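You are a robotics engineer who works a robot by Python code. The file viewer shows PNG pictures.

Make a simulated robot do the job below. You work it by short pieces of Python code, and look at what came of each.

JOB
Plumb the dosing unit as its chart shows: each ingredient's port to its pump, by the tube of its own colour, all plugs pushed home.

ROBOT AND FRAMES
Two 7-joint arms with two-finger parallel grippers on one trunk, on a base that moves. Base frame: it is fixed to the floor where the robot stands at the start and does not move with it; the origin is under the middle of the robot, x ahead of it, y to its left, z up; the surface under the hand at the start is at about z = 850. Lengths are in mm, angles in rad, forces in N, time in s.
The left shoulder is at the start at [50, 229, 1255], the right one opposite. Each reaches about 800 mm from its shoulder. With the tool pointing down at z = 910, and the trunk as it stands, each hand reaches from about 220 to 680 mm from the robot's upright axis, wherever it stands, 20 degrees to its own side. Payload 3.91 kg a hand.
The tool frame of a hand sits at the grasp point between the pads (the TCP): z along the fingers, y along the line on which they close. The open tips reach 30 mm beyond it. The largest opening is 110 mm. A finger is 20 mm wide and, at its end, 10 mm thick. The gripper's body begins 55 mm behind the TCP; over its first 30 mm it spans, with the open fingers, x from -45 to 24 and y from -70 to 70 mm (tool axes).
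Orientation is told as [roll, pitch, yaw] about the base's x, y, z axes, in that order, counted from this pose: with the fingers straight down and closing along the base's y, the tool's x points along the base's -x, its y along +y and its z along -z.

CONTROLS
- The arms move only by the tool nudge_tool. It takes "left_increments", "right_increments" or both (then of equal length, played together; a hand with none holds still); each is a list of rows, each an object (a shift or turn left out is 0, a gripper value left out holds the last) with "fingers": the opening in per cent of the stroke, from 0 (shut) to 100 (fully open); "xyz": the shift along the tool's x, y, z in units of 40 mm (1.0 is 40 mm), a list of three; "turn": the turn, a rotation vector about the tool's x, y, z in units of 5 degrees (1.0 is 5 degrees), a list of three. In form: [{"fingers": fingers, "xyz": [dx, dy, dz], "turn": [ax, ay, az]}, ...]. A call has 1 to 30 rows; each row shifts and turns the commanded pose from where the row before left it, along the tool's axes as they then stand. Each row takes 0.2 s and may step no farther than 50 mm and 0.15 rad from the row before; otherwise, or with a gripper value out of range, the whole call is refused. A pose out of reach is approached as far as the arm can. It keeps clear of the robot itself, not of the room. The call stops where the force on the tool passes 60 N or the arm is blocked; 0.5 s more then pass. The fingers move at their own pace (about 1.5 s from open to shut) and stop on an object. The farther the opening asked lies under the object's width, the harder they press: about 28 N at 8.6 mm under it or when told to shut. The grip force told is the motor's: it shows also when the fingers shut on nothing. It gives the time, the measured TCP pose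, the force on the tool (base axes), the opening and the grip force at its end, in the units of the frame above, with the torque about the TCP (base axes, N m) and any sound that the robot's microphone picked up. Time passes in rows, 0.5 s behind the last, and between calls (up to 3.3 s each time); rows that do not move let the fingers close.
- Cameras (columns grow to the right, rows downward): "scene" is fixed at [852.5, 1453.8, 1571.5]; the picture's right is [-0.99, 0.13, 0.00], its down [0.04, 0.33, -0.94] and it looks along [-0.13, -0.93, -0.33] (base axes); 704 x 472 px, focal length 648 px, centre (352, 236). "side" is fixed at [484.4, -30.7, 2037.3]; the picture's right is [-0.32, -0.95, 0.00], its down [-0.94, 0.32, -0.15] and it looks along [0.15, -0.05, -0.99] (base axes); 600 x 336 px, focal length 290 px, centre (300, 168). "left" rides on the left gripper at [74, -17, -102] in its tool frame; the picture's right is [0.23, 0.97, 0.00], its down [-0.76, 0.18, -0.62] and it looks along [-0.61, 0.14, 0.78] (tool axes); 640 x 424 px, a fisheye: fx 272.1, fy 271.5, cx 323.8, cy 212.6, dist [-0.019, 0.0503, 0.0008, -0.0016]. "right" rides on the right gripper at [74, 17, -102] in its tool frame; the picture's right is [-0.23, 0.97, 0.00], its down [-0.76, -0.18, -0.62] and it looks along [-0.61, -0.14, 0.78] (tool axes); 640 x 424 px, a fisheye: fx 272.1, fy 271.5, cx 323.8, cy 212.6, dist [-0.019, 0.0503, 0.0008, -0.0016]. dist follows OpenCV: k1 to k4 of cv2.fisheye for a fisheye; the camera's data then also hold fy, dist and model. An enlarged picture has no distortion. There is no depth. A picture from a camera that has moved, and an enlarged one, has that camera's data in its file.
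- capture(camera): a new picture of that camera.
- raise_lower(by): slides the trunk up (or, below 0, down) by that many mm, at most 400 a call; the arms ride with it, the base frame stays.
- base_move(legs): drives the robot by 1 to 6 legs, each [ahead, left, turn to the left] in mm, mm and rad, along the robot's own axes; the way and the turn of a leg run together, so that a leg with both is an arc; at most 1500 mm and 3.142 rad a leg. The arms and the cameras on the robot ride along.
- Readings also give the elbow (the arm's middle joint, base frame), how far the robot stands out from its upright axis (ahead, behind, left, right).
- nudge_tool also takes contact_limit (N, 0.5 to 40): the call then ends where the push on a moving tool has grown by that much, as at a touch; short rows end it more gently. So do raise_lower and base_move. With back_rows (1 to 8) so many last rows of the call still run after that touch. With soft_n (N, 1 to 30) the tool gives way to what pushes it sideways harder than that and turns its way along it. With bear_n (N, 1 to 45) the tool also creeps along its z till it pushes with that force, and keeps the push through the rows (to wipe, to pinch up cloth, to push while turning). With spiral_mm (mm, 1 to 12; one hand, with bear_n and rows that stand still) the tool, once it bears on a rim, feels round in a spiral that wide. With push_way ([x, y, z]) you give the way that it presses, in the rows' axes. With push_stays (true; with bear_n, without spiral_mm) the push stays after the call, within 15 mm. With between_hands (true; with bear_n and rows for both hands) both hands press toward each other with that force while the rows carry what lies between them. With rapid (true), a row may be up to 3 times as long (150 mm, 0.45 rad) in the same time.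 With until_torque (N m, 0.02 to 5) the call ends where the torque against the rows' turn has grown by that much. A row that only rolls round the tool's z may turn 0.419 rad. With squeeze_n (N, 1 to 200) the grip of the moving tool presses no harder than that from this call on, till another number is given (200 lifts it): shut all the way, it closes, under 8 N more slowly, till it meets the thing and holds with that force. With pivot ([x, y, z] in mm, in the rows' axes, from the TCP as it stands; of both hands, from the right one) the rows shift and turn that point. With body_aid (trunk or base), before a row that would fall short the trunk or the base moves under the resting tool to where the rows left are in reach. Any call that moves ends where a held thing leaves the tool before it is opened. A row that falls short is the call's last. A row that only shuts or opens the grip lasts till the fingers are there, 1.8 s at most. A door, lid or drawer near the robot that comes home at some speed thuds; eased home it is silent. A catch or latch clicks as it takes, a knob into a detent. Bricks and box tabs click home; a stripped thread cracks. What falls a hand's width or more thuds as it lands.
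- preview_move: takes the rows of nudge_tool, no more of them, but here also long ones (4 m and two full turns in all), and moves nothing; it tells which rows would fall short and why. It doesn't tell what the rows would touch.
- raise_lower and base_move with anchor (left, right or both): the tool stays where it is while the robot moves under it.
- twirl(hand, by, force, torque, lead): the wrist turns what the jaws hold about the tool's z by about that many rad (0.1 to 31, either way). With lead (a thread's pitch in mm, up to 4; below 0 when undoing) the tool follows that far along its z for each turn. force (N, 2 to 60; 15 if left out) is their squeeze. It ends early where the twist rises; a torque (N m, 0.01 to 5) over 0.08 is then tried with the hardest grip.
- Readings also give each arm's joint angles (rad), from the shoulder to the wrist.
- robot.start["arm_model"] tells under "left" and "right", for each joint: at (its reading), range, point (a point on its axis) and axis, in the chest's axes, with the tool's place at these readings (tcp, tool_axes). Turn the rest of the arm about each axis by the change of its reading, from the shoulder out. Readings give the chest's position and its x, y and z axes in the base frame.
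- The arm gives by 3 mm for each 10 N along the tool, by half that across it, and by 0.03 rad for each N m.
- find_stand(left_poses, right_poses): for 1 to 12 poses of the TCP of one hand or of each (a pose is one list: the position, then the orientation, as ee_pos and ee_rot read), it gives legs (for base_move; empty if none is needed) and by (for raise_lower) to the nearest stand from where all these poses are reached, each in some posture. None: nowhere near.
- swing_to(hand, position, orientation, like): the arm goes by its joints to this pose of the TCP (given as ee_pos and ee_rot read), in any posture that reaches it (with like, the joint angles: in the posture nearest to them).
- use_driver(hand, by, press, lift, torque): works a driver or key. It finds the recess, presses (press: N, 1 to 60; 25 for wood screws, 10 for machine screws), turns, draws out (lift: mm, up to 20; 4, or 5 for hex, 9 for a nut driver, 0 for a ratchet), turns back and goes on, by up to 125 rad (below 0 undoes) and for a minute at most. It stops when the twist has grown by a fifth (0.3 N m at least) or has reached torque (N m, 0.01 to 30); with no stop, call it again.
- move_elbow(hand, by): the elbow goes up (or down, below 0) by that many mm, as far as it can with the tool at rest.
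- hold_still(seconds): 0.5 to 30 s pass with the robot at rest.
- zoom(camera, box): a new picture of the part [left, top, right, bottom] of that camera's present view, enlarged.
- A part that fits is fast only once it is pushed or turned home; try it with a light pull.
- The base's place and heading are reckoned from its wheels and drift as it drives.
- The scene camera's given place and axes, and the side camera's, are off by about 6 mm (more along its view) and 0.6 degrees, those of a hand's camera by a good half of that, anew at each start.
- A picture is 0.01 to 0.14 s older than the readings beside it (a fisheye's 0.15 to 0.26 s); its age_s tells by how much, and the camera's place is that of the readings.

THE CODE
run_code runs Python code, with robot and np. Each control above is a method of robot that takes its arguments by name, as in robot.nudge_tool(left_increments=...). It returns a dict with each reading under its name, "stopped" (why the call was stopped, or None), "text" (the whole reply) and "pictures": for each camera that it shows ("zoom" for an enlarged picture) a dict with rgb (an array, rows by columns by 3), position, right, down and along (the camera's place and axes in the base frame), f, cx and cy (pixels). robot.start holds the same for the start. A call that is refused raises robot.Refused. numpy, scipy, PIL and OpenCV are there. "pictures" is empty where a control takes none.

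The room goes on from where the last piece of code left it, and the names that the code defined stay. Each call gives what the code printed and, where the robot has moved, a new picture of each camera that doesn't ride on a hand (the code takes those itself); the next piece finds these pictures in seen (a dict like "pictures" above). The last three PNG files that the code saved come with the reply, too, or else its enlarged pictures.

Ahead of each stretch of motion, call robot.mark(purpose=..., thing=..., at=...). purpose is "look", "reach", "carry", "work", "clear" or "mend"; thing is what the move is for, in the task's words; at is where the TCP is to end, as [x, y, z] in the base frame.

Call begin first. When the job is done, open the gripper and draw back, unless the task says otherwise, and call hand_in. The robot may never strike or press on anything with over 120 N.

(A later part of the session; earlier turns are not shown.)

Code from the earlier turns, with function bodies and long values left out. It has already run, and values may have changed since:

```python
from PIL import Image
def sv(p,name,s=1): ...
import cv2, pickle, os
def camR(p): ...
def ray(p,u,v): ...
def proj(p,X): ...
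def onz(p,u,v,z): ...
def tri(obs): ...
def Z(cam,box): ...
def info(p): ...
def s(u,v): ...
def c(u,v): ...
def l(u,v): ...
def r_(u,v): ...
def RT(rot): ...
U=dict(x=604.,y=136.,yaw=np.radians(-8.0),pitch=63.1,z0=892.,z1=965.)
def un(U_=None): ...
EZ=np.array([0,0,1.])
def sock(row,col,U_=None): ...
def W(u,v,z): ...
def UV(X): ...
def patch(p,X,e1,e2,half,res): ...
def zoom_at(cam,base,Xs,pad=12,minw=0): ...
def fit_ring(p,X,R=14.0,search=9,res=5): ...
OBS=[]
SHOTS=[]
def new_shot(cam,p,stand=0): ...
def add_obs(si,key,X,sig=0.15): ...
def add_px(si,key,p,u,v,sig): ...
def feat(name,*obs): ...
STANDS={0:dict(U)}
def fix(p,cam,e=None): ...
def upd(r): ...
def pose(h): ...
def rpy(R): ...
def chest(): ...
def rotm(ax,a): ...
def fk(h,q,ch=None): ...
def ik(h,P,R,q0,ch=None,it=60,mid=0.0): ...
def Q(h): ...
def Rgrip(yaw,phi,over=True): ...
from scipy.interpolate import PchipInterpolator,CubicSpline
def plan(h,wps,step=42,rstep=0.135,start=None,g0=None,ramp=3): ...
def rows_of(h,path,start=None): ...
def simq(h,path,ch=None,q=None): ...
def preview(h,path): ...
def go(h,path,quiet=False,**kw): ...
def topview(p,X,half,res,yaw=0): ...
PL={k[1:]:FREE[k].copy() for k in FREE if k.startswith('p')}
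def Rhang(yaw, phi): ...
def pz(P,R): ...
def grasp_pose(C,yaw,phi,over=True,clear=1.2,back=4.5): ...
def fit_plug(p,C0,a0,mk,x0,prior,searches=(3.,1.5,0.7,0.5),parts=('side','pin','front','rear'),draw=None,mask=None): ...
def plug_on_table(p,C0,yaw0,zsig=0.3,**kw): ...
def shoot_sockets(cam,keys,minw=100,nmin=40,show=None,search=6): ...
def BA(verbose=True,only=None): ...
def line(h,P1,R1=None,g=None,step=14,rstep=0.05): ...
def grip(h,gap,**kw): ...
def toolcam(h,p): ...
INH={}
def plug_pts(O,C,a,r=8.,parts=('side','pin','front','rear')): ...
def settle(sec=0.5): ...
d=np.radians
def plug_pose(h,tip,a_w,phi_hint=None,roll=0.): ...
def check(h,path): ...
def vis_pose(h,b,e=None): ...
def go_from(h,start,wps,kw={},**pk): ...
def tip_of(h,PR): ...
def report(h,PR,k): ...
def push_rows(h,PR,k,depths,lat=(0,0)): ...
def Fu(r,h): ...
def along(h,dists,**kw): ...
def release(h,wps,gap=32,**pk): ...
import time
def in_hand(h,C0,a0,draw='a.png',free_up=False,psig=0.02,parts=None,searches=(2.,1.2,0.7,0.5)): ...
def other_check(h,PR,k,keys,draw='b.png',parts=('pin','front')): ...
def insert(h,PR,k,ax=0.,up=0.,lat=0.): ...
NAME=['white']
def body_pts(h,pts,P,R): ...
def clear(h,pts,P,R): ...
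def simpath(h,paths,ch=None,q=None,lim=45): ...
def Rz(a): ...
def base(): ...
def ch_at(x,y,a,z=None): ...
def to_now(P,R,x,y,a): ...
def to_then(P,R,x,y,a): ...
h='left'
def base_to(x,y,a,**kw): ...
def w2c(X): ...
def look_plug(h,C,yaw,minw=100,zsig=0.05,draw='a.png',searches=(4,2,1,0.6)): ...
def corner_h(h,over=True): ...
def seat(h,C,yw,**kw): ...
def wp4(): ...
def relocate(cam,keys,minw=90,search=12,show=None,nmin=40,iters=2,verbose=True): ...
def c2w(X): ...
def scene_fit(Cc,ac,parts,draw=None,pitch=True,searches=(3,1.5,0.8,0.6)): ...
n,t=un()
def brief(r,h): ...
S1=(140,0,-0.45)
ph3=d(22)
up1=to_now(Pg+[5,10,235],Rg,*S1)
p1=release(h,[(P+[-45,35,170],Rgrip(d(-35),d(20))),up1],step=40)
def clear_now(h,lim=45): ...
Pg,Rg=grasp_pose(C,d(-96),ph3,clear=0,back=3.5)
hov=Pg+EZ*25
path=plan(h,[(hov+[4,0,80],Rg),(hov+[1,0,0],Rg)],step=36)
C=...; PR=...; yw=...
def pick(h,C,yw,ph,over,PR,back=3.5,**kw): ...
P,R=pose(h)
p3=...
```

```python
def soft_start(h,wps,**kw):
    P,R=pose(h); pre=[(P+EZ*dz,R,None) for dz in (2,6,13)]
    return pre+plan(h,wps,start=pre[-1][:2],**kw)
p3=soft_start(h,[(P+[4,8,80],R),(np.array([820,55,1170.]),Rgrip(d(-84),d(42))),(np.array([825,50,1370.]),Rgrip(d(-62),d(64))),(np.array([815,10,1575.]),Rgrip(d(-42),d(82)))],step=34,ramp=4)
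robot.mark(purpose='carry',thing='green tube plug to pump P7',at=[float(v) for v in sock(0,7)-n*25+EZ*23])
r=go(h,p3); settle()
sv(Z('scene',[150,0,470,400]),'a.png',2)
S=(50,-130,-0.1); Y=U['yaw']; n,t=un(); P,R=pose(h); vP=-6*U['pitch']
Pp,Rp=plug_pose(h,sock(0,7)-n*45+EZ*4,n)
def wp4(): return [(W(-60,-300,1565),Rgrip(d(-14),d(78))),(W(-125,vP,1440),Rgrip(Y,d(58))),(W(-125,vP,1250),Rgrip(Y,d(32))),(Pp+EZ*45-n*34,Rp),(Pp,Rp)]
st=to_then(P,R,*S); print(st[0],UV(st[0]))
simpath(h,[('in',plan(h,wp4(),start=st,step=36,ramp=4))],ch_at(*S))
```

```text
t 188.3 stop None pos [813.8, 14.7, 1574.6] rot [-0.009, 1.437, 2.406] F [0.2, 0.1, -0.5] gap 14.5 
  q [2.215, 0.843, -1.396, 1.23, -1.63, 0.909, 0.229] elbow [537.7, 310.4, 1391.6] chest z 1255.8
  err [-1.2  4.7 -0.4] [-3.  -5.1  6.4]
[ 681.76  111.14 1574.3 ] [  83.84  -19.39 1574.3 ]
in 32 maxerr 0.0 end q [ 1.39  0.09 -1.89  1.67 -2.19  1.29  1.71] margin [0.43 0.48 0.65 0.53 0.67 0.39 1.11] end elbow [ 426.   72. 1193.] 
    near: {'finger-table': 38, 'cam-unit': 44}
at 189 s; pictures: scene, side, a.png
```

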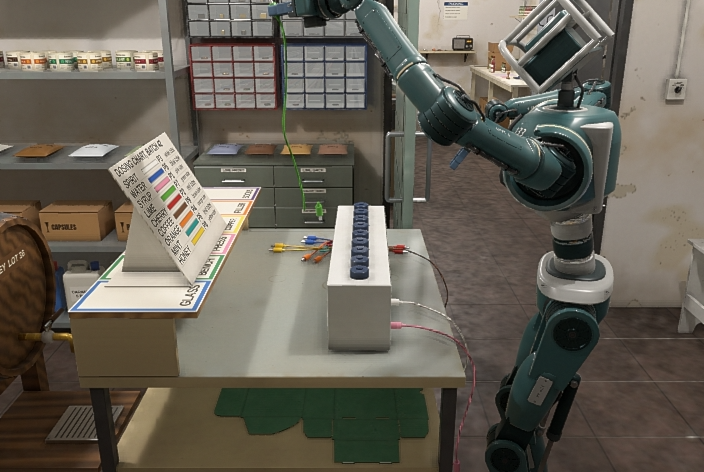

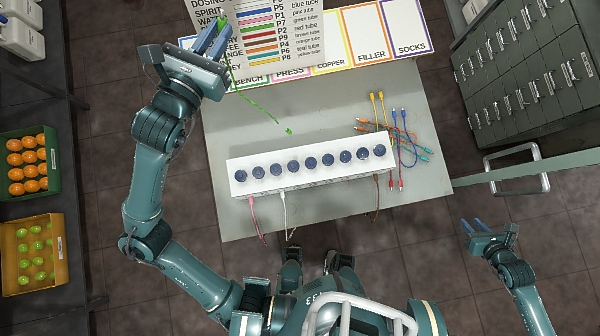

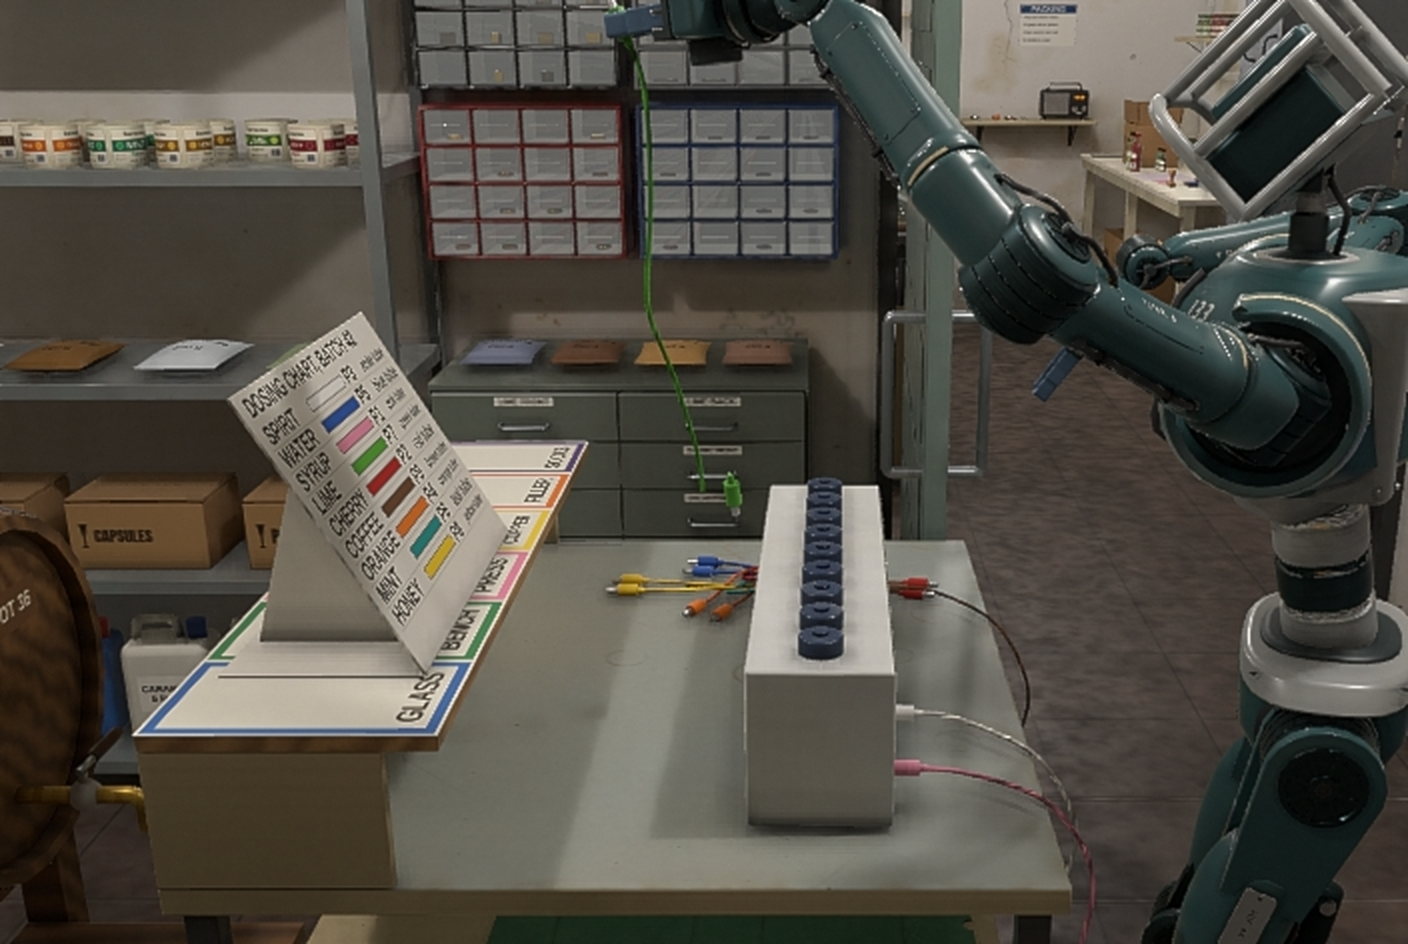

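```python
base_to(*S)
si2,br=relocate('right',[(0,8),(0,7),(1,9),(1,7),(1,5),(0,5),(0,4),(1,8)],minw=80)
Y=U['yaw']; n,t=un(); Pp,Rp=plug_pose(h,sock(0,7)-n*40+EZ*4,n)
p4=plan(h,wp4(),step=36,ramp=4)
if check(h,p4):
    r=go(h,p4); settle()
    si,b=relocate(h,[(0,7),(0,8),(0,6),(0,5),(1,8),(1,9),(0,4)],show='c.png'); sv(b,'b.png',1.5)
    PR=vis_pose(h,b,SHOTS[si]['e']); report(h,PR,(0,7))
```

```text
base [50.8, -127.9, -0.111] stop None t 194.3 stands out [637.0, 295.0, 511.0, 577.0] L [684.6, 107.4, 1573.3] R [345.5, -581.2, 1121.7]
  > stops so far: 1
right (0, 8) [ 2.7 -2.6] n72; (0, 7) none; (1, 9) [-2.1  4.4] n44; (1, 7) [-3.1  3.8] n37 REJ; (1, 5) [-3.2  2.9] n19 REJ; (0, 5) none; (0, 4) none; (1, 8) [-3.6  4.4] n23 REJ
  U x,y,yaw 609.9 138.3 -0.1603 z0 891.8 e [-0.01  0.02 -0.06 -0.19  0.98 -0.07]
preview 32 rows: every row is in reach
 t 205.7 stop None pos [470.1, -223.1, 920.1] rot [-0.001, 0.384, 2.969] F [-0.2, 0.9, -0.1] gap 14.5 
  q [1.583, 0.003, -2.103, 1.66, -2.044, 1.098, 1.817] elbow [435.2, 44.4, 1248.6] chest z 1255.8
  err [-1.5   0.77  0.14] [ 0.2 -4.1  1.4]
left (0, 7) [ 0.2 -0.2] n72; (0, 8) [-0.  -0.2] n72; (0, 6) [0.2 0.1] n70; (0, 5) [0.1 0.2] n72; (1, 8) [-0. -0.] n72; (1, 9) [-0. -0.] n65; (0, 4) [-0.2  0.5] n72
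  U x,y,yaw 603.8 140.7 -0.1475 z0 891.8 e [ 0.12 -0.07  0.47 -0.28 -0.24  1.43]
tip-socket (in,left,up) [-38.53   0.44   4.03] axis yaw,pitch deg [-0.68  0.32]
at 207 s; pictures: scene, side, c.png, b.png
```

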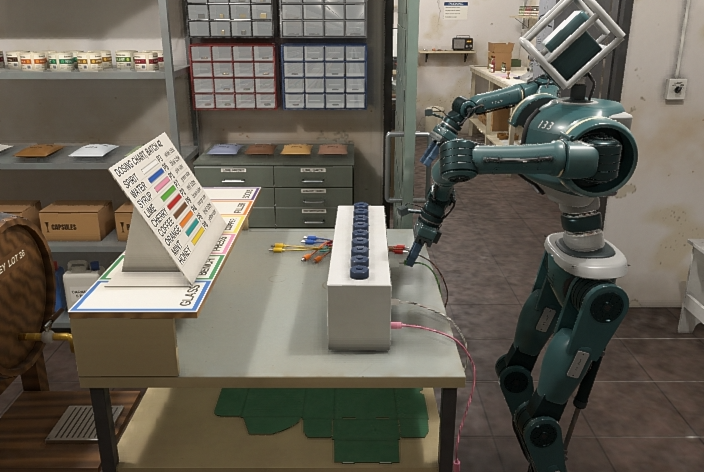

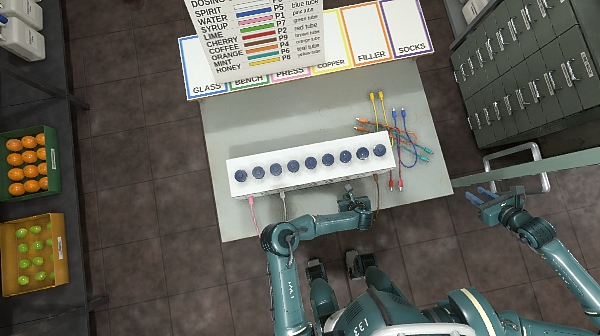

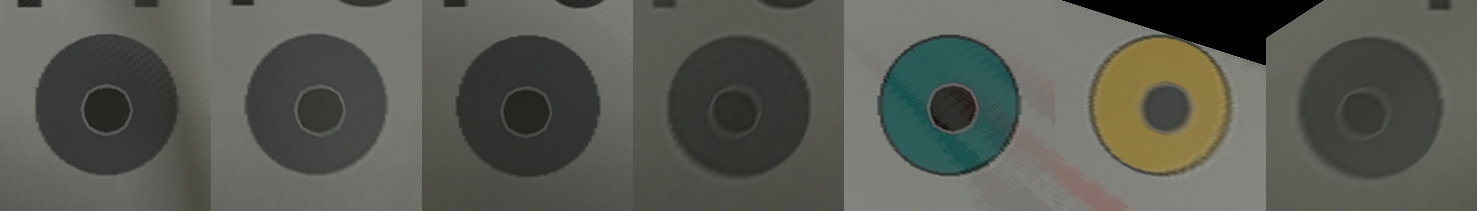

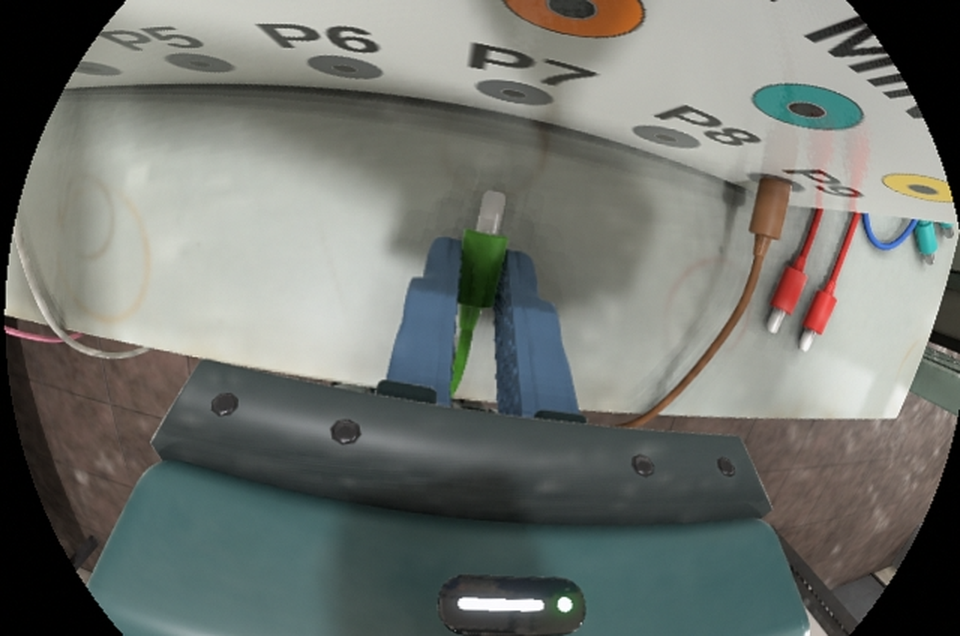

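```python
OBS[:]=[o for o in OBS if o['shot']!=si2]; SHOTS[si2]['e']=np.zeros(6); BA(verbose=False); print(U)
PR=vis_pose(h,b,SHOTS[si]['e']); n,t=un(); report(h,PR,(0,7))
r=go_from(h,PR,[plug_pose(h,sock(0,7)-n*7,n)],step=16,rstep=0.05,ramp=2); settle()
si,b=relocate(h,[(0,7),(0,8),(0,6)],search=6,nmin=30); PR=vis_pose(h,b,SHOTS[si]['e']); report(h,PR,(0,7)); report(h,pose(h),(0,7)); clear_now(h)
sv(zoom_at(h,fix(b,h),sock(0,7)-n*12,minw=110),'a.png',1.2)
x=scene_fit(PR[0]+PR[1]@INH[h][0],PR[1]@INH[h][1],('pin','front'),draw='b.png')
```

```text
{'x': np.float64(603.135043921726), 'y': np.float64(141.15376917449737), 'yaw': np.float64(-0.1455705739203443), 'pitch': np.float64(63.15194324176578), 'z0': np.float64(891.8285711421321), 'z1': np.float64(964.9723378102183)}
tip-socket (in,left,up) [-38.56   0.36   4.05] axis yaw,pitch deg [-0.71  0.31]
 t 211.0 stop None pos [503.0, -229.5, 915.8] rot [0.003, 0.378, 2.982] F [-0.6, -0.2, -1.0] gap 14.5 
  q [1.557, 0.0, -2.091, 1.532, -1.998, 1.058, 1.705] elbow [432.3, 43.9, 1240.4] chest z 1255.8
left (0, 7) none; (0, 8) none; (0, 6) none
  U x,y,yaw 603.1 141.2 -0.1456 z0 891.8 e [0. 0. 0. 0. 0. 0.]
tip-socket (in,left,up) [-7.15 -1.99 -0.45] axis yaw,pitch deg [-0.19 -0.13]
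tip-socket (in,left,up) [-6.67 -1.64 -0.16] axis yaw,pitch deg [-0.1  -0.12]
  clearance {'cam-unit': 19, 'finger-unit': 24, 'finger-table': 34, 'cam-caps': 37, 'body-unit': 44}
scene fit up,axial [-0.5  -0.78] pitch deg 0.4 12 16
at 214 s; pictures: scene, side, a.png, b.png
```

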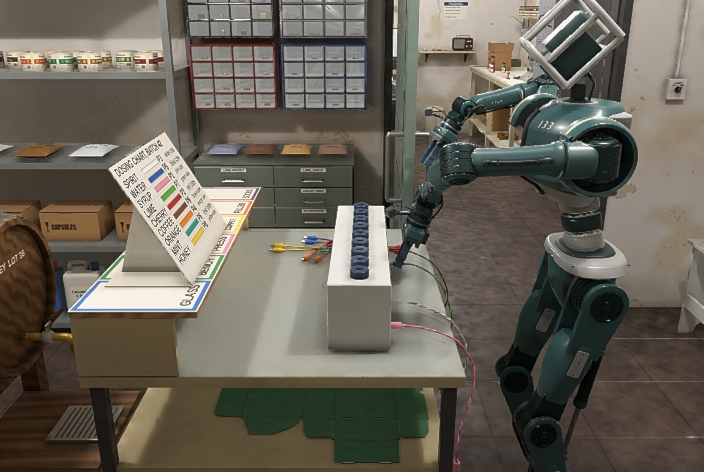

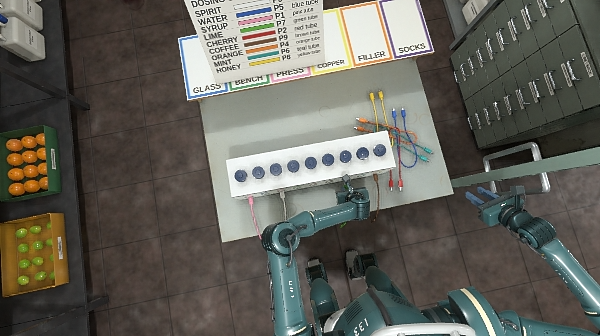

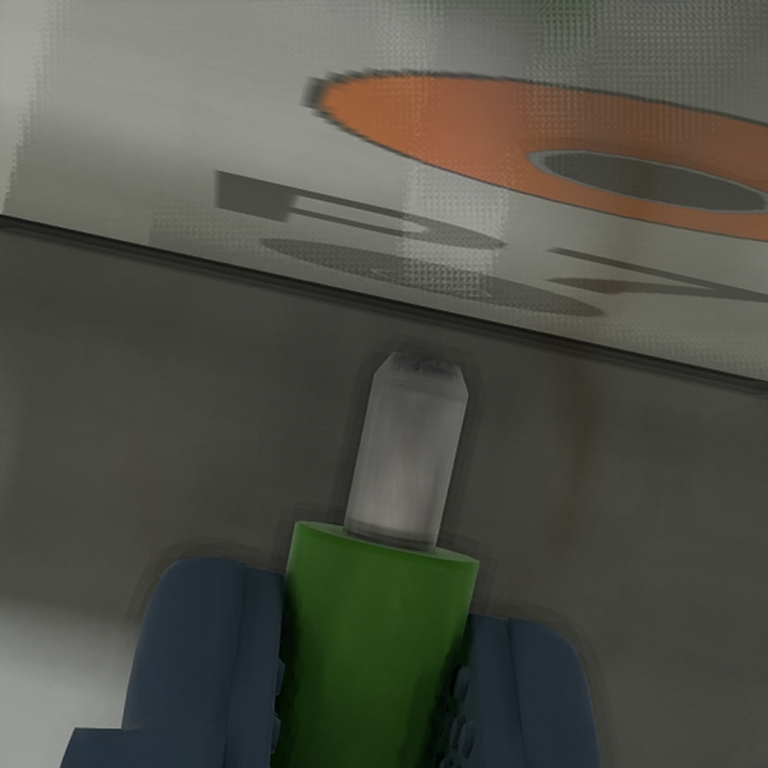

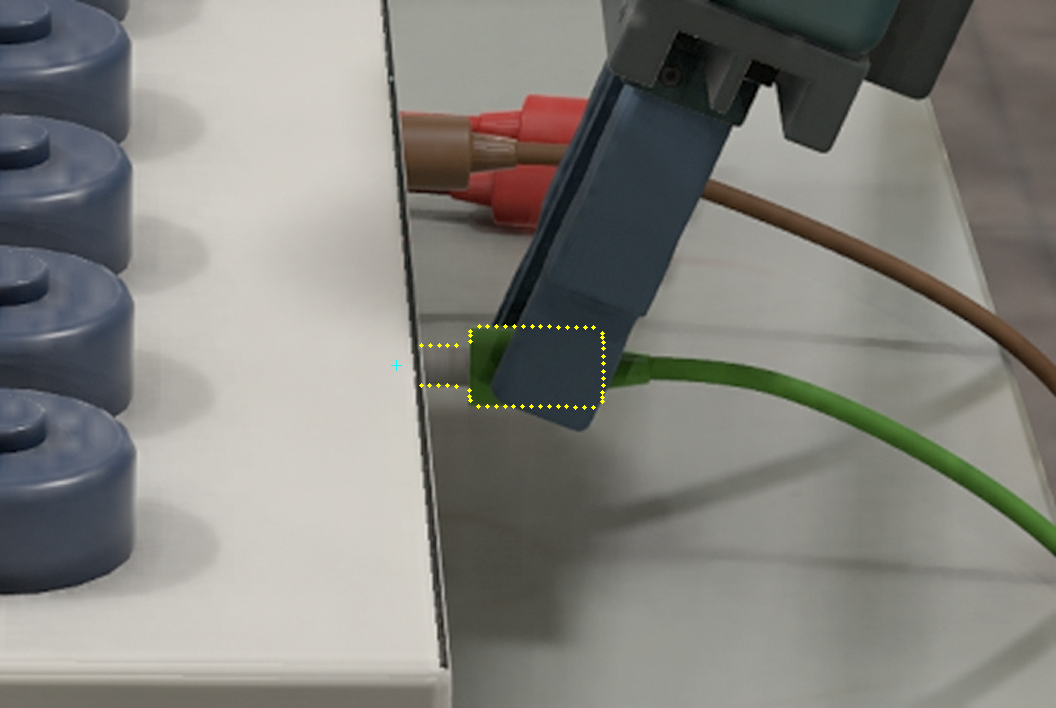

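```python
z=fix(zoom_at(h,fix(b,h),sock(0,7)-n*12,minw=110),h); Xm=onz(z,434/1.2,278/1.2,U['z0']); dd=Xm-sock(0,7); print('ring centre vs model (in,left)',dd@n,dd@t)
NAME[0]='green'
ok=insert(h,PR,(0,7),lat=float(dd@t),up=-0.4); print(ok)
sv(Z('scene',[375,240,425,290]),'a.png',1.)
```

```text
ring centre vs model (in,left) -0.7811939387001784 -1.5844369372894962
feel: stop None F [-3.25 -1.28 -1.8 ]
tip-socket (in,left,up) [ 5.44 -0.72 -0.06] axis yaw,pitch deg [-0.3  -0.57]
 t 216.9 stop None pos [524.0, -231.3, 917.2] rot [-0.009, 0.36, 2.981] F [-16.0, 5.5, 0.3] gap 14.5 
  q [1.541, -0.014, -2.075, 1.424, -1.936, 1.047, 1.59] elbow [432.0, 38.0, 1236.0] chest z 1255.6
  > heard: snap
  F(in,left,up) [-16.63   3.12   0.3 ] T [0.14, 0.28, 0.17]
tip-socket (in,left,up) [13.96 -0.17  0.46] axis yaw,pitch deg [ 0.09 -1.14]
 t 217.8 stop None pos [524.0, -232.8, 915.6] rot [-0.002, 0.38, 2.979] F [2.8, -2.1, -1.5] gap 14.5 
  q [1.545, -0.007, -2.08, 1.454, -1.974, 1.045, 1.628] elbow [432.0, 40.7, 1236.7] chest z 1255.3
  F(in,left,up) [ 3.08 -1.67 -1.5 ] T [-0.03, 0.04, -0.02]
tip-socket (in,left,up) [14.67 -1.99 -0.38] axis yaw,pitch deg [-0.17  0.  ]
True
at 218 s; pictures: scene, side, a.png
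```

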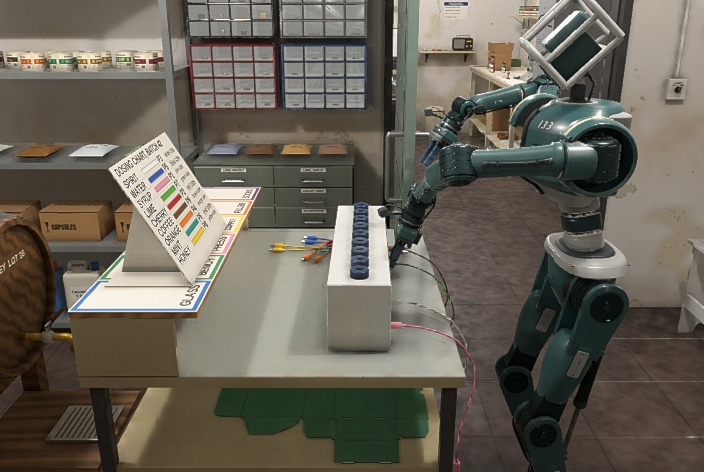

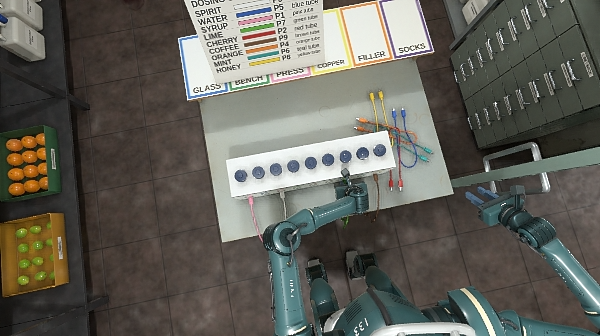

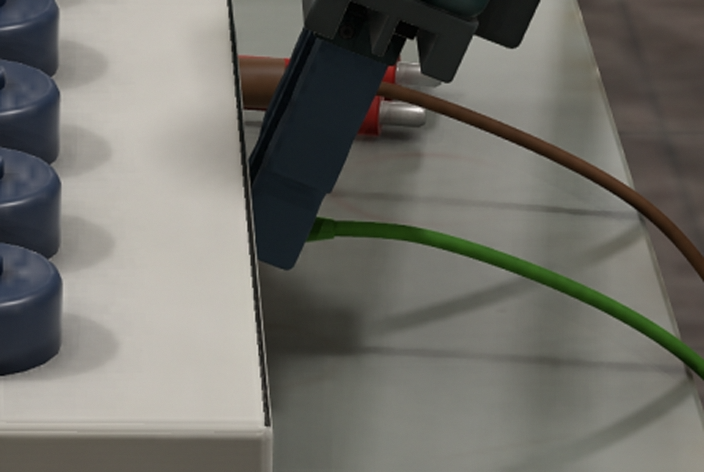

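```python
br=robot.capture(camera='right')['pictures']['right']; sv(br,'a.png',1.5)
Hc=w2c(np.array([655,-495,856.]))
HEAP2=fix(zoom_at('right',fix(br,'right'),np.array([Hc+[a_,b_,0] for a_ in(-85,95) for b_ in(-100,75)]),pad=3),'right'); print(info(HEAP2))
im=topview(HEAP2,Hc,120,5.5,0); Image.fromarray((255*(np.rot90(im)/255.)**0.8).astype(np.uint8)).save('b.png')
```

```text
({'position': array([ 350.6 , -599.16, 1245.37]), 'right': array([-0.13, -0.98, -0.12]), 'down': array([-0.99,  0.12,  0.07]), 'along': array([-0.06,  0.13, -0.99]), 'f': 1188.7, 'cx': 578.3, 'cy': 1251.0, 'age_s': 0.246}, (640, 640, 3))
at 218 s; pictures: a.png, b.png
```

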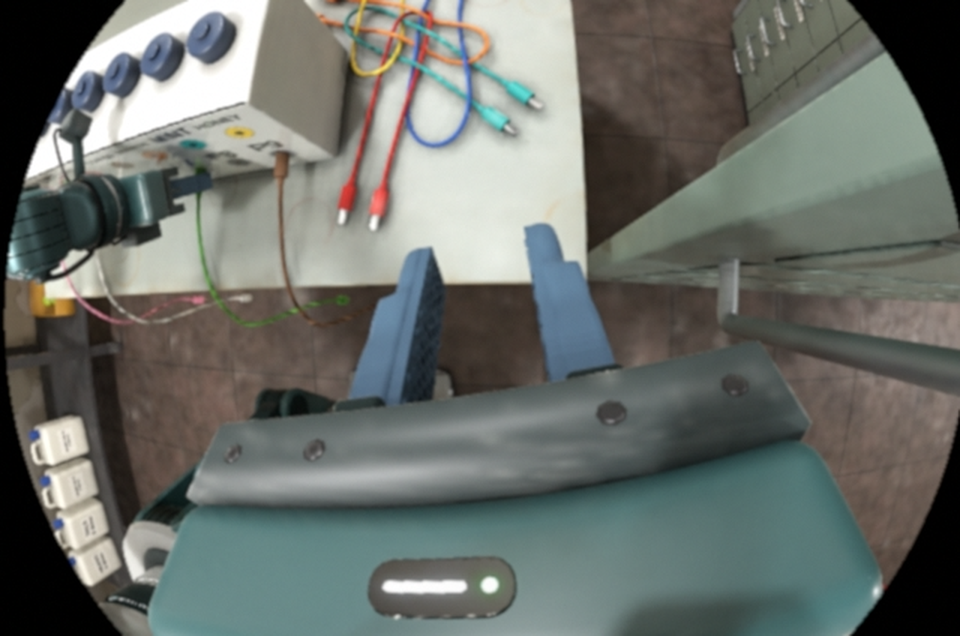

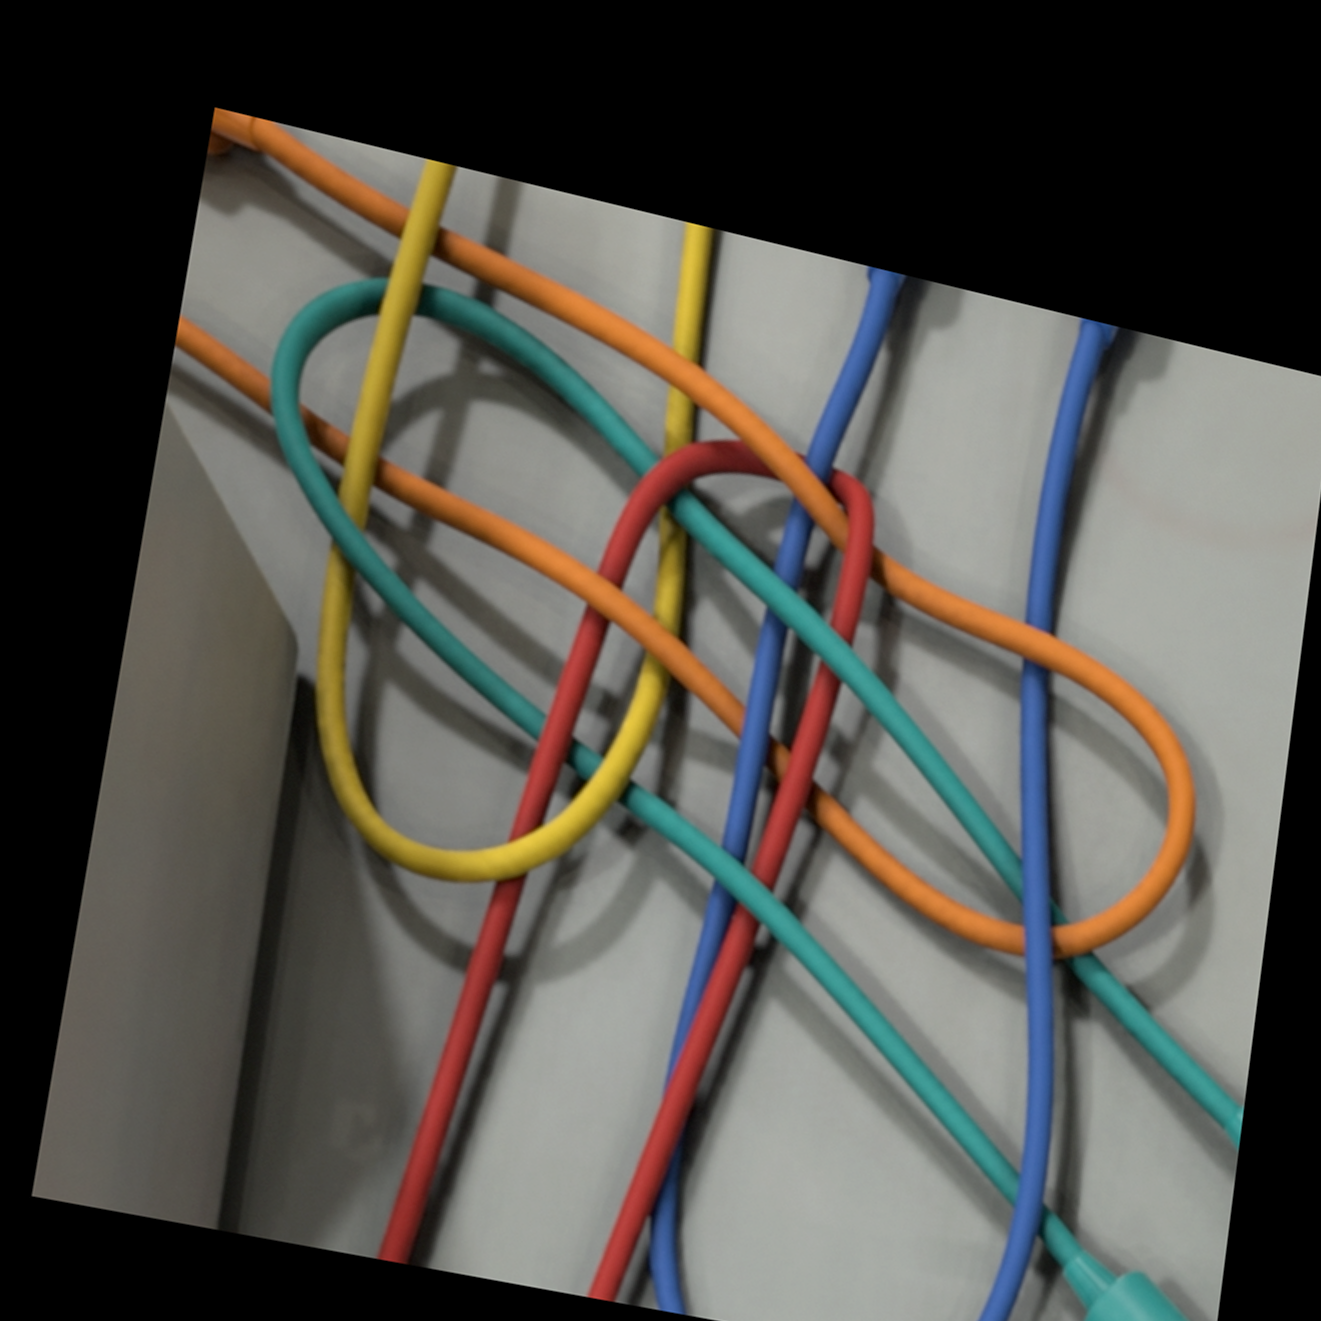

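```python
f2=lambda pts:[(655+(660-v)/5.5,-495+(660-u)/5.5) for u,v in pts]
f1=lambda pts:[(650+(672-v)/3.2-5,-500+(672-u)/3.2+1) for u,v in pts]
def pe(k,yw):
    a=np.array([np.cos(d(yw)),np.sin(d(yw))]); c_=PL[k][:2]; return [tuple(c_-13*a),tuple(c_-25*a)]
TR=dict(
 Y=pe('yelA',-12)+[(785,-466)]+f2([(440,170),(400,295),(360,470),(345,545),(330,650),(335,760),(380,840),(470,867),(560,835),(620,775),(655,690),(670,600),(677,500),(682,400),(698,235)])+[(780,-508)]+pe('yelB',-10)[::-1],
 T=pe('tealA',-138)+f2([(1160,1050),(1070,950),(960,810),(840,660),(780,595),(680,505),(600,415),(500,330),(400,295),(310,320),(285,395),(345,540),(440,650),(560,745),(620,785),(730,870),(850,990),(960,1125)])+pe('tealB',-138)[::-1],
 R=pe('redA',160)+f1([(500,1000)])+f2([(400,1250),(460,1040),(510,870),(555,745),(603,595),(660,485),(720,457),(790,462),(845,487),(862,545),(830,680),(795,785),(755,895),(680,1100),(605,1290)])+f1([(590,1110)])+pe('redB',160)[::-1],
 O=pe('orA',58)+f2([(420,232),(560,300),(685,378),(770,450),(815,497),(865,555),(930,603),(1038,645),(1140,710),(1182,800),(1150,895),(1060,942),(960,915),(870,845),(800,780),(755,735),(665,650),(600,593),(480,520),(360,465),(285,400)])+pe('orB',56)[::-1],
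 B=pe('blueA',-14)+f2([(845,395),(820,468),(800,520),(783,595),(755,735),(728,870),(690,1030),(667,1170),(670,1300)])+f1([(690,1095),(750,1117),(830,1080)])+f2([(1025,1220),(1040,1090),(1038,940),(1033,780),(1038,645),(1060,450)])+pe('blueB',-14)[::-1])
NS=34; NAMES=list(TR); CL={}
for k,pts in TR.items():
    pts=np.array(pts); s_=np.r_[0,np.cumsum(np.linalg.norm(np.diff(pts,axis=0),axis=1))]; cs=CubicSpline(s_,pts)(np.linspace(0,s_[-1],800)); s2=np.r_[0,np.cumsum(np.linalg.norm(np.diff(cs,axis=0),axis=1))]
    g_=np.linspace(0,s2[-1],NS+1); CL[k]=np.c_[np.interp(g_,s2,cs[:,0]),np.interp(g_,s2,cs[:,1])]; print(k,round(s2[-1]))
def crossings(CL):
    out=[]; ks=list(CL)
    for ia,a in enumerate(ks):
        for b_ in ks[ia+1:]:
            A,B=CL[a][:,:2],CL[b_][:,:2]
            for i in range(len(A)-1):
                for j in range(len(B)-1):
                    M=np.c_[A[i+1]-A[i],B[j]-B[j+1]]
                    if abs(np.linalg.det(M))<1e-9: continue
                    st_=np.linalg.solve(M,B[j]-A[i])
                    if (st_>=0).all() and (st_<1).all(): out.append((a,i+st_[0],b_,j+st_[1],A[i]+st_[0]*(A[i+1]-A[i])))
    return out
CR=crossings(CL)
for c_ in CR: print(c_[0],round(c_[1],1),c_[2],round(c_[3],1),(round(660-(c_[4][1]+495)*5.5),round(660-(c_[4][0]-655)*5.5)))
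```

```text
Y 471
T 490
R 477
O 468
B 485
Y 8.6 T 15.9 (400, 297)
Y 11.9 T 20.1 (346, 541)
Y 19.5 T 24.7 (612, 780)
Y 23.4 T 11.4 (677, 500)
Y 17.9 R 10.0 (515, 856)
Y 23.6 R 15.5 (678, 479)
Y 7.7 O 2.9 (420, 232)
Y 10.9 O 30.0 (361, 465)
Y 21.4 O 25.3 (663, 648)
Y 25.0 O 6.9 (684, 377)
T 8.6 R 20.1 (838, 658)
T 11.6 R 15.3 (665, 487)
T 23.8 R 11.6 (556, 742)
T 27.0 R 23.3 (756, 893)
T 4.1 O 18.6 (1059, 937)
T 18.2 O 31.2 (289, 405)
T 4.5 B 26.0 (1036, 909)
T 9.6 B 4.9 (782, 599)
T 26.5 B 8.4 (728, 869)
T 32.3 B 22.0 (1025, 1218)
R 13.6 O 26.3 (603, 596)
R 16.9 O 8.6 (781, 462)
R 18.6 O 10.1 (857, 545)
R 21.7 O 22.8 (797, 777)
R 17.4 B 3.3 (816, 478)
R 26.4 B 11.6 (674, 1115)
O 9.2 B 3.5 (811, 493)
O 12.9 B 29.4 (1038, 645)
O 18.9 B 25.6 (1038, 939)
O 23.6 B 6.7 (755, 735)
at 218 s; pictures: none, as the robot has not moved
```

```python
TOP='Y T Y T Y R Y Y O O'.split()+'T R R T O T B T T B'.split()+'O O R R B R O O B B'.split()
from scipy.optimize import minimize
K=len(NAMES); M_=NS+1
D2=np.diff(np.eye(M_),2,axis=0); Hq=np.kron(np.eye(K),D2.T@D2); A=[];
for c_,tp in zip(CR,TOP):
    row=np.zeros(K*M_)
    for nm,s_ in((c_[0],c_[1]),(c_[2],c_[3])):
        i=int(s_); sg=1 if nm==tp else -1; o=NAMES.index(nm)*M_; row[o+i]+=sg*(1-(s_-i)); row[o+i+1]+=sg*(s_-i)
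    A.append(row)
A=np.array(A); bd=[(8,8) if i%M_ in(0,NS) else (2.5,40) for i in range(K*M_)]
sol=minimize(lambda z:z@Hq@z+0.05*z.sum(),np.full(K*M_,8.),jac=lambda z:2*Hq@z+0.05,bounds=bd,constraints=[dict(type='ineq',fun=lambda z:A@z-5.3,jac=lambda z:A)],method='SLSQP',options=dict(maxiter=400))
Z0=sol.x.reshape(K,M_); print(sol.success,Z0.max(1))
def with_plugs(C2,z):
    X=np.c_[C2,z]; e0=X[0]-X[1]; e0[2]=0; e0/=np.linalg.norm(e0); e1=X[-1]-X[-2]; e1[2]=0; e1/=np.linalg.norm(e1)
    return np.vstack([X[0]+e0*37,X[0]+e0*20,X[0]+e0*6.5,X,X[-1]+e1*6.5,X[-1]+e1*20,X[-1]+e1*37])
X0=np.array([with_plugs(CL[k],Z0[i]) for i,k in enumerate(NAMES)])
class Sim:
    def __init__(s,X,mu=0.5,mut=0.6,EI=2.5e8,ky=1/90.,mp=7.,dt=5e-4,walls=True):
        X=np.delete(X,[2,X.shape[1]-3],axis=1); s.X=X.copy(); s.V=np.zeros_like(X); s.K,s.M=X.shape[:2]; s.mu=mu; s.mut=mut; s.dt=dt; s.ky=ky; s.walls=walls
        s.L=np.linalg.norm(np.diff(X,axis=1),axis=2); m=np.full(s.M,0.34); m[[0,-1]]=mp*0.2; m[[1,-2]]=mp*0.45; m[[2,-3]]=mp*0.35; s.w=np.tile(1/m,(s.K,1))
        s.rn=np.full(s.M,2.5); s.rn[[0,-1]]=4; s.rn[[1,2,-2,-3]]=8
        s.rs=np.full(s.M-1,2.5); s.rs[[0,-1]]=4; s.rs[[1,-2]]=8
        s.kb=np.full(s.M-2,EI); s.kb[[0,-1]]=EI*14; s.kb[[1,-2]]=EI*1.5; s.lv=(s.L[:,1:]+s.L[:,:-1])/2
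        s.k0=np.zeros((s.K,s.M-2,3)); s.k0=s.curv(s.X)[0]*0.75; s.k0[...,2]=0; s.k0[:,[0,-1]]=0; s.pin={}; s.t=0; s.n=0
        s.i0=(np.arange(s.K)[:,None]*s.M+np.arange(s.M-1)).ravel(); s.R=np.tile(s.rs,s.K); tub=s.i0//s.M
        I,J=np.triu_indices(len(s.i0),1); ok=(tub[I]!=tub[J])|(J-I>3); s.I,s.J=I[ok],J[ok]
        s.a0=np.zeros(s.M-1); s.a1=np.ones(s.M-1); s.a1[1]=1-6/20.; s.a0[-2]=6/20.; s.a0=np.tile(s.a0,s.K); s.a1=np.tile(s.a1,s.K); s.F=0
    def curv(s,X):
        E=np.diff(X,axis=1); T=E/np.sqrt((E*E).sum(2))[...,None]; return (T[:,1:]-T[:,:-1])/s.lv[...,None],T
    def step(s):
        dt=s.dt; X=s.X; kap,T=s.curv(X); tm=T[:,1:]+T[:,:-1]; tm/=np.sqrt((tm*tm).sum(2))[...,None]+1e-9
        s.k0-=tm*(s.k0*tm).sum(2)[...,None]; e=kap-s.k0; en=np.sqrt((e*e).sum(2))[...,None]; ex=e*np.clip(1-s.ky/(en+1e-12),0,None); ex[:,[0,-1]]=0; s.k0+=ex; 
        Mo=(e-ex+0.3*kap)*s.kb[None,:,None]/1.3; G=np.zeros_like(T); G[:,1:]+=Mo; G[:,:-1]-=Mo; G-=T*(G*T).sum(2)[...,None]; G/=s.L[...,None]
        Fo=np.zeros_like(X); Fo[:,1:]-=G; Fo[:,:-1]+=G
        V=s.V+dt*Fo*s.w[...,None]; V[...,2]-=9810*dt; V*=1-2*dt; V[:,1:-1]+=0.04*(V[:,2:]+V[:,:-2]-2*V[:,1:-1])*(s.w[:,1:-1,None]/3)
        Y=X+dt*V; w=s.w.copy()
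        for (k,i),p in s.pin.items(): Y[k,i]=p; w[k,i]=0
        for it in range(3):
            for o in(0,1):
                a=Y[:,o:-1:2]; b=Y[:,o+1::2]; wa=w[:,o:-1:2]; wb=w[:,o+1::2]; E=b-a; l=np.sqrt((E*E).sum(2)); c_=((l-s.L[:,o::2])/l/(wa+wb+1e-9))[...,None]*E
                a+=c_*wa[...,None]; b-=c_*wb[...,None]
        Yf=Y.reshape(-1,3); Xf=X.reshape(-1,3); wf=w.ravel()
        if s.n%25==0:
            mid=(Yf[s.i0]+Yf[s.i0+1])/2; dd=mid[s.I]-mid[s.J]; ok=(dd*dd).sum(1)<(19+s.R[s.I]+s.R[s.J])**2; s.ci,s.cj=s.I[ok],s.J[ok]
        if len(s.ci):
            ia=s.i0[s.ci]; ib=s.i0[s.cj]; p=Yf[ia]; q=Yf[ib]; u=Yf[ia+1]-p; v=Yf[ib+1]-q; r=p-q
            a=(u*u).sum(1); b=(u*v).sum(1); c_=(u*r).sum(1); e=(v*v).sum(1); f=(v*r).sum(1)
            l0,l1,m0,m1=s.a0[s.ci],s.a1[s.ci],s.a0[s.cj],s.a1[s.cj]
            ss=np.clip((b*f-c_*e)/(a*e-b*b+1e-6),l0,l1); tt=np.clip((b*ss+f)/e,m0,m1); ss=np.clip((b*tt-c_)/a,l0,l1)
            dv=r+ss[:,None]*u-tt[:,None]*v; dn=np.sqrt((dv*dv).sum(1)); pen=s.R[s.ci]+s.R[s.cj]-dn; k=pen>0
            if k.any():
                ia,ib,ss,tt,pen=ia[k],ib[k],ss[k],tt[k],pen[k]; nn=dv[k]/(dn[k,None]+1e-9); idx=np.stack([ia,ia+1,ib,ib+1]); co=np.stack([1-ss,ss,tt-1,-tt]); ww=wf[idx]; den=(co*co*ww).sum(0)+1e-9
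                rel=((Yf-Xf)[idx]*co[...,None]).sum(0); rt=rel-nn*(rel*nn).sum(1)[:,None]; rn=np.sqrt((rt*rt).sum(1))+1e-12
                imp=0.6*(nn*pen[:,None]-rt*np.minimum(1,s.mu*pen/rn)[:,None])/den[:,None]
                np.add.at(Yf,idx.ravel(),((co*ww)[...,None]*imp[None]).reshape(-1,3))
        pen=np.clip(s.rn[None]-Y[...,2],0,None)*(w>0); Y[...,2]+=pen; dxy=Y[...,:2]-X[...,:2]; dn=np.sqrt((dxy*dxy).sum(2))+1e-12; Y[...,:2]-=dxy*np.minimum(1,s.mut*pen/dn)[...,None]
        if s.walls:
            u=(Y[...,:2]-UO)@UN; v=(Y[...,:2]-UO)@UT; pr=np.stack([v+551+s.rn,137+s.rn-u,u+s.rn,160+s.rn-Y[...,2]]); ins=(pr>0).all(0)
            if ins.any():
                k=pr[:,ins].argmin(0); Y[ins]+=WN[k]*pr[:,ins].min(0)[:,None]
        s.V=(Y-X)/dt; s.X=Y; s.t+=dt; s.n+=1
    def run(s,T,fn=None):
        N=int(T/s.dt)
        for i in range(N):
            if fn: fn(s,(i+1)/N)
            s.step()
UO=np.array([STANDS[0]['x'],STANDS[0]['y']]); UN,UT=[x[:2] for x in un(STANDS[0])]; WN=np.array([[*-UT,0],[*UN,0],[*-UN,0],[0,0,1.]])
COL=dict(Y=(230,200,30),T=(30,170,160),R=(200,40,40),O=(240,130,40),B=(50,90,210))
def drawsim(X,names=None,sz=420,txt='',cx=660,cy=-500,span=620):
    names=names or NAMES; im=np.full((sz+170,sz,3),215,np.uint8); sc=sz/span
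    f=lambda p:(int((sz/2-(p[1]-cy)*sc)*8),int((sz/2-(p[0]-cx)*sc)*8)); g=lambda p:(int((sz/2-(p[0]-cx)*sc*0.5)*8),int((sz+165-p[2]*sc*0.5)*8))
    cv2.fillPoly(im,[np.array([f(UO+u*UN+v*UT) for u,v in((0,-200),(0,-551),(137,-551),(137,-200))])],(250,250,250),shift=3)
    cv2.polylines(im,[np.array([f(UO+u*UN+v*UT) for u,v in((-145,-200),(-136,-815),(500,-815))])],False,(0,0,0),1,shift=3)
    segs=[((X[k,i,2]+X[k,i+1,2])/2,k,i) for k in range(len(X)) for i in range(X.shape[1]-1)]
    for z_,k,i in sorted(segs):
        wd=max(1,int((16 if i in(1,X.shape[1]-3) else 5)*sc)); cv2.line(im,f(X[k,i]),f(X[k,i+1]),COL[names[k]],wd,cv2.LINE_AA,3); cv2.line(im,g(X[k,i]),g(X[k,i+1]),COL[names[k]],max(1,wd//2),cv2.LINE_AA,3)
    cv2.putText(im,txt,(4,16),0,0.5,(0,0,0),1); cv2.rectangle(im,(0,0),(sz-1,sz+169),(0,0,0),1); return im
t0=time.time(); sm=Sim(X0); a_=drawsim(sm.X,sz=700,span=520); sm.run(0.8); print(time.time()-t0, np.abs(sm.V).max())
Image.fromarray(np.hstack([a_,drawsim(sm.X,sz=700,span=520)])).save('a.png'); import os; print(os.cpu_count())
```

```text
True [26.61 24.69 20.08 33.92 18.38]
3.0723538398742676 185.50731358650197
2
at 218 s; pictures: a.png
```

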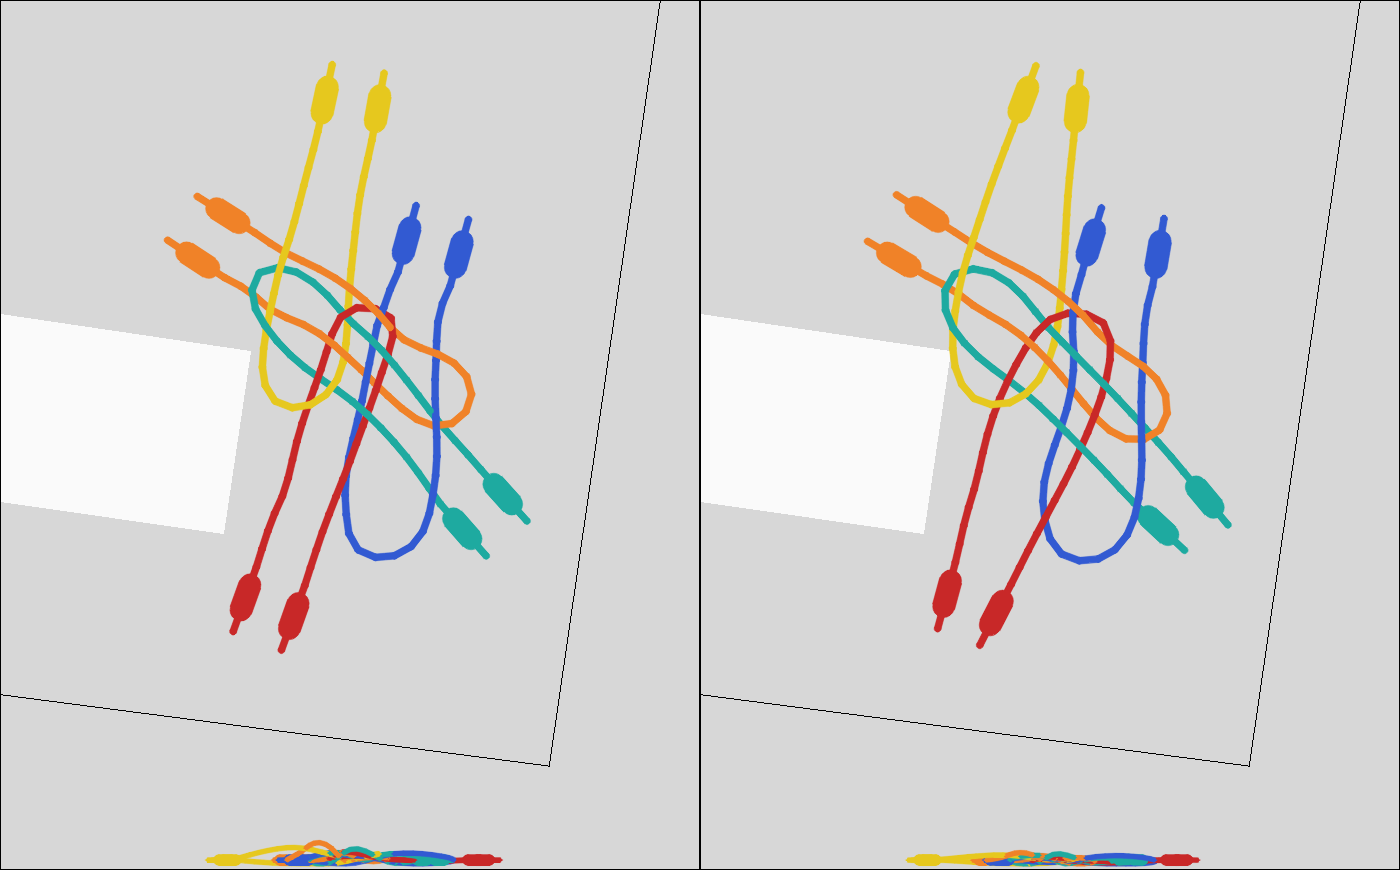

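```python
import copy
def pull(sm,k,end,wps,T,tilt=d(45),snaps=4,names=None,hold=0.3):
    s=copy.deepcopy(sm); ids=[0,1,2] if end==0 else [s.M-1,s.M-2,s.M-3]
    P0=s.X[k,ids].copy(); a=P0[0]-P0[2]; a/=np.linalg.norm(a); ax=np.cross(a,EZ); ax/=np.linalg.norm(ax)
    pts=np.array([P0[1]]+[np.array(w,float) for w in wps]); ss=np.r_[0,np.cumsum(np.linalg.norm(np.diff(pts,axis=0),axis=1))]; fp=PchipInterpolator(ss/ss[-1],pts)
    N=int(T/s.dt); fr=(np.arange(N)+1)/N; PP=fp(fr); out=[]; zmax=np.zeros(s.K)
    for i in range(N):
        if i%5==0: rel=(P0-P0[1])@rotm(ax,tilt*min(1,max(0,(PP[i,2]-30)/350))).T
        s.pin={(k,j):PP[i]+r_ for j,r_ in zip(ids,rel)}; s.step()
        if i%100==0: zmax=np.maximum(zmax,s.X[...,2].max(1))
        if (i+1)%(N//snaps)==0: out.append(s.X.copy())
    s.run(hold); out[-1]=s.X.copy()
    return s,out,zmax
def trial(sm,nm,end,wps,T=3.0,names=None,**kw):
    names=names or NAMES; k=names.index(nm); s,out,zmax=pull(sm,k,end,wps,T,**kw)
    print(nm,end,'others zmax',{n_:int(z_) for n_,z_ in zip(names,zmax) if n_!=nm},'end z',{n_:int(z_) for n_,z_ in zip(names,s.X[...,2].max(1)) if n_!=nm},'moved',{n_:int(v) for n_,v in zip(names,np.linalg.norm(s.X-sm.X,axis=2).mean(1)) if n_!=nm})
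    return s,np.hstack([drawsim(x,names,sz=330,txt='%s%d'%(nm,end)) for x in out])
RES={}
def lift_trial(sm,nm,end,names=None):
    names=names or NAMES; k=names.index(nm); p=sm.X[k,1 if end==0 else -2]; c_=np.array([680,-520,0.])
    return trial(sm,nm,end,[p+[0,0,70],0.6*p+0.4*c_+[0,0,300],0.3*p+0.7*c_+[0,0,680]],names=names)
t0=time.time()
for key in [('Y',0),('Y',1),('B',0),('B',1)]: RES[key]=lift_trial(sm,*key)
print(time.time()-t0); Image.fromarray(np.vstack([RES[k][1] for k in RES])).save('a.png')
```

```text
Y 0 others zmax {'T': 156, 'R': 88, 'O': 73, 'B': 42} end z {'T': 40, 'R': 15, 'O': 18, 'B': 14} moved {'T': 40, 'R': 36, 'O': 27, 'B': 8}
Y 1 others zmax {'T': 211, 'R': 215, 'O': 216, 'B': 178} end z {'T': 206, 'R': 210, 'O': 211, 'B': 169} moved {'T': 141, 'R': 139, 'O': 153, 'B': 85}
B 0 others zmax {'Y': 106, 'T': 178, 'R': 194, 'O': 193} end z {'Y': 52, 'T': 125, 'R': 166, 'O': 153} moved {'Y': 37, 'T': 93, 'R': 110, 'O': 81}
B 1 others zmax {'Y': 138, 'T': 196, 'R': 175, 'O': 265} end z {'Y': 126, 'T': 193, 'R': 157, 'O': 243} moved {'Y': 62, 'T': 132, 'R': 106, 'O': 146}
53.00546193122864
at 218 s; pictures: a.png
```

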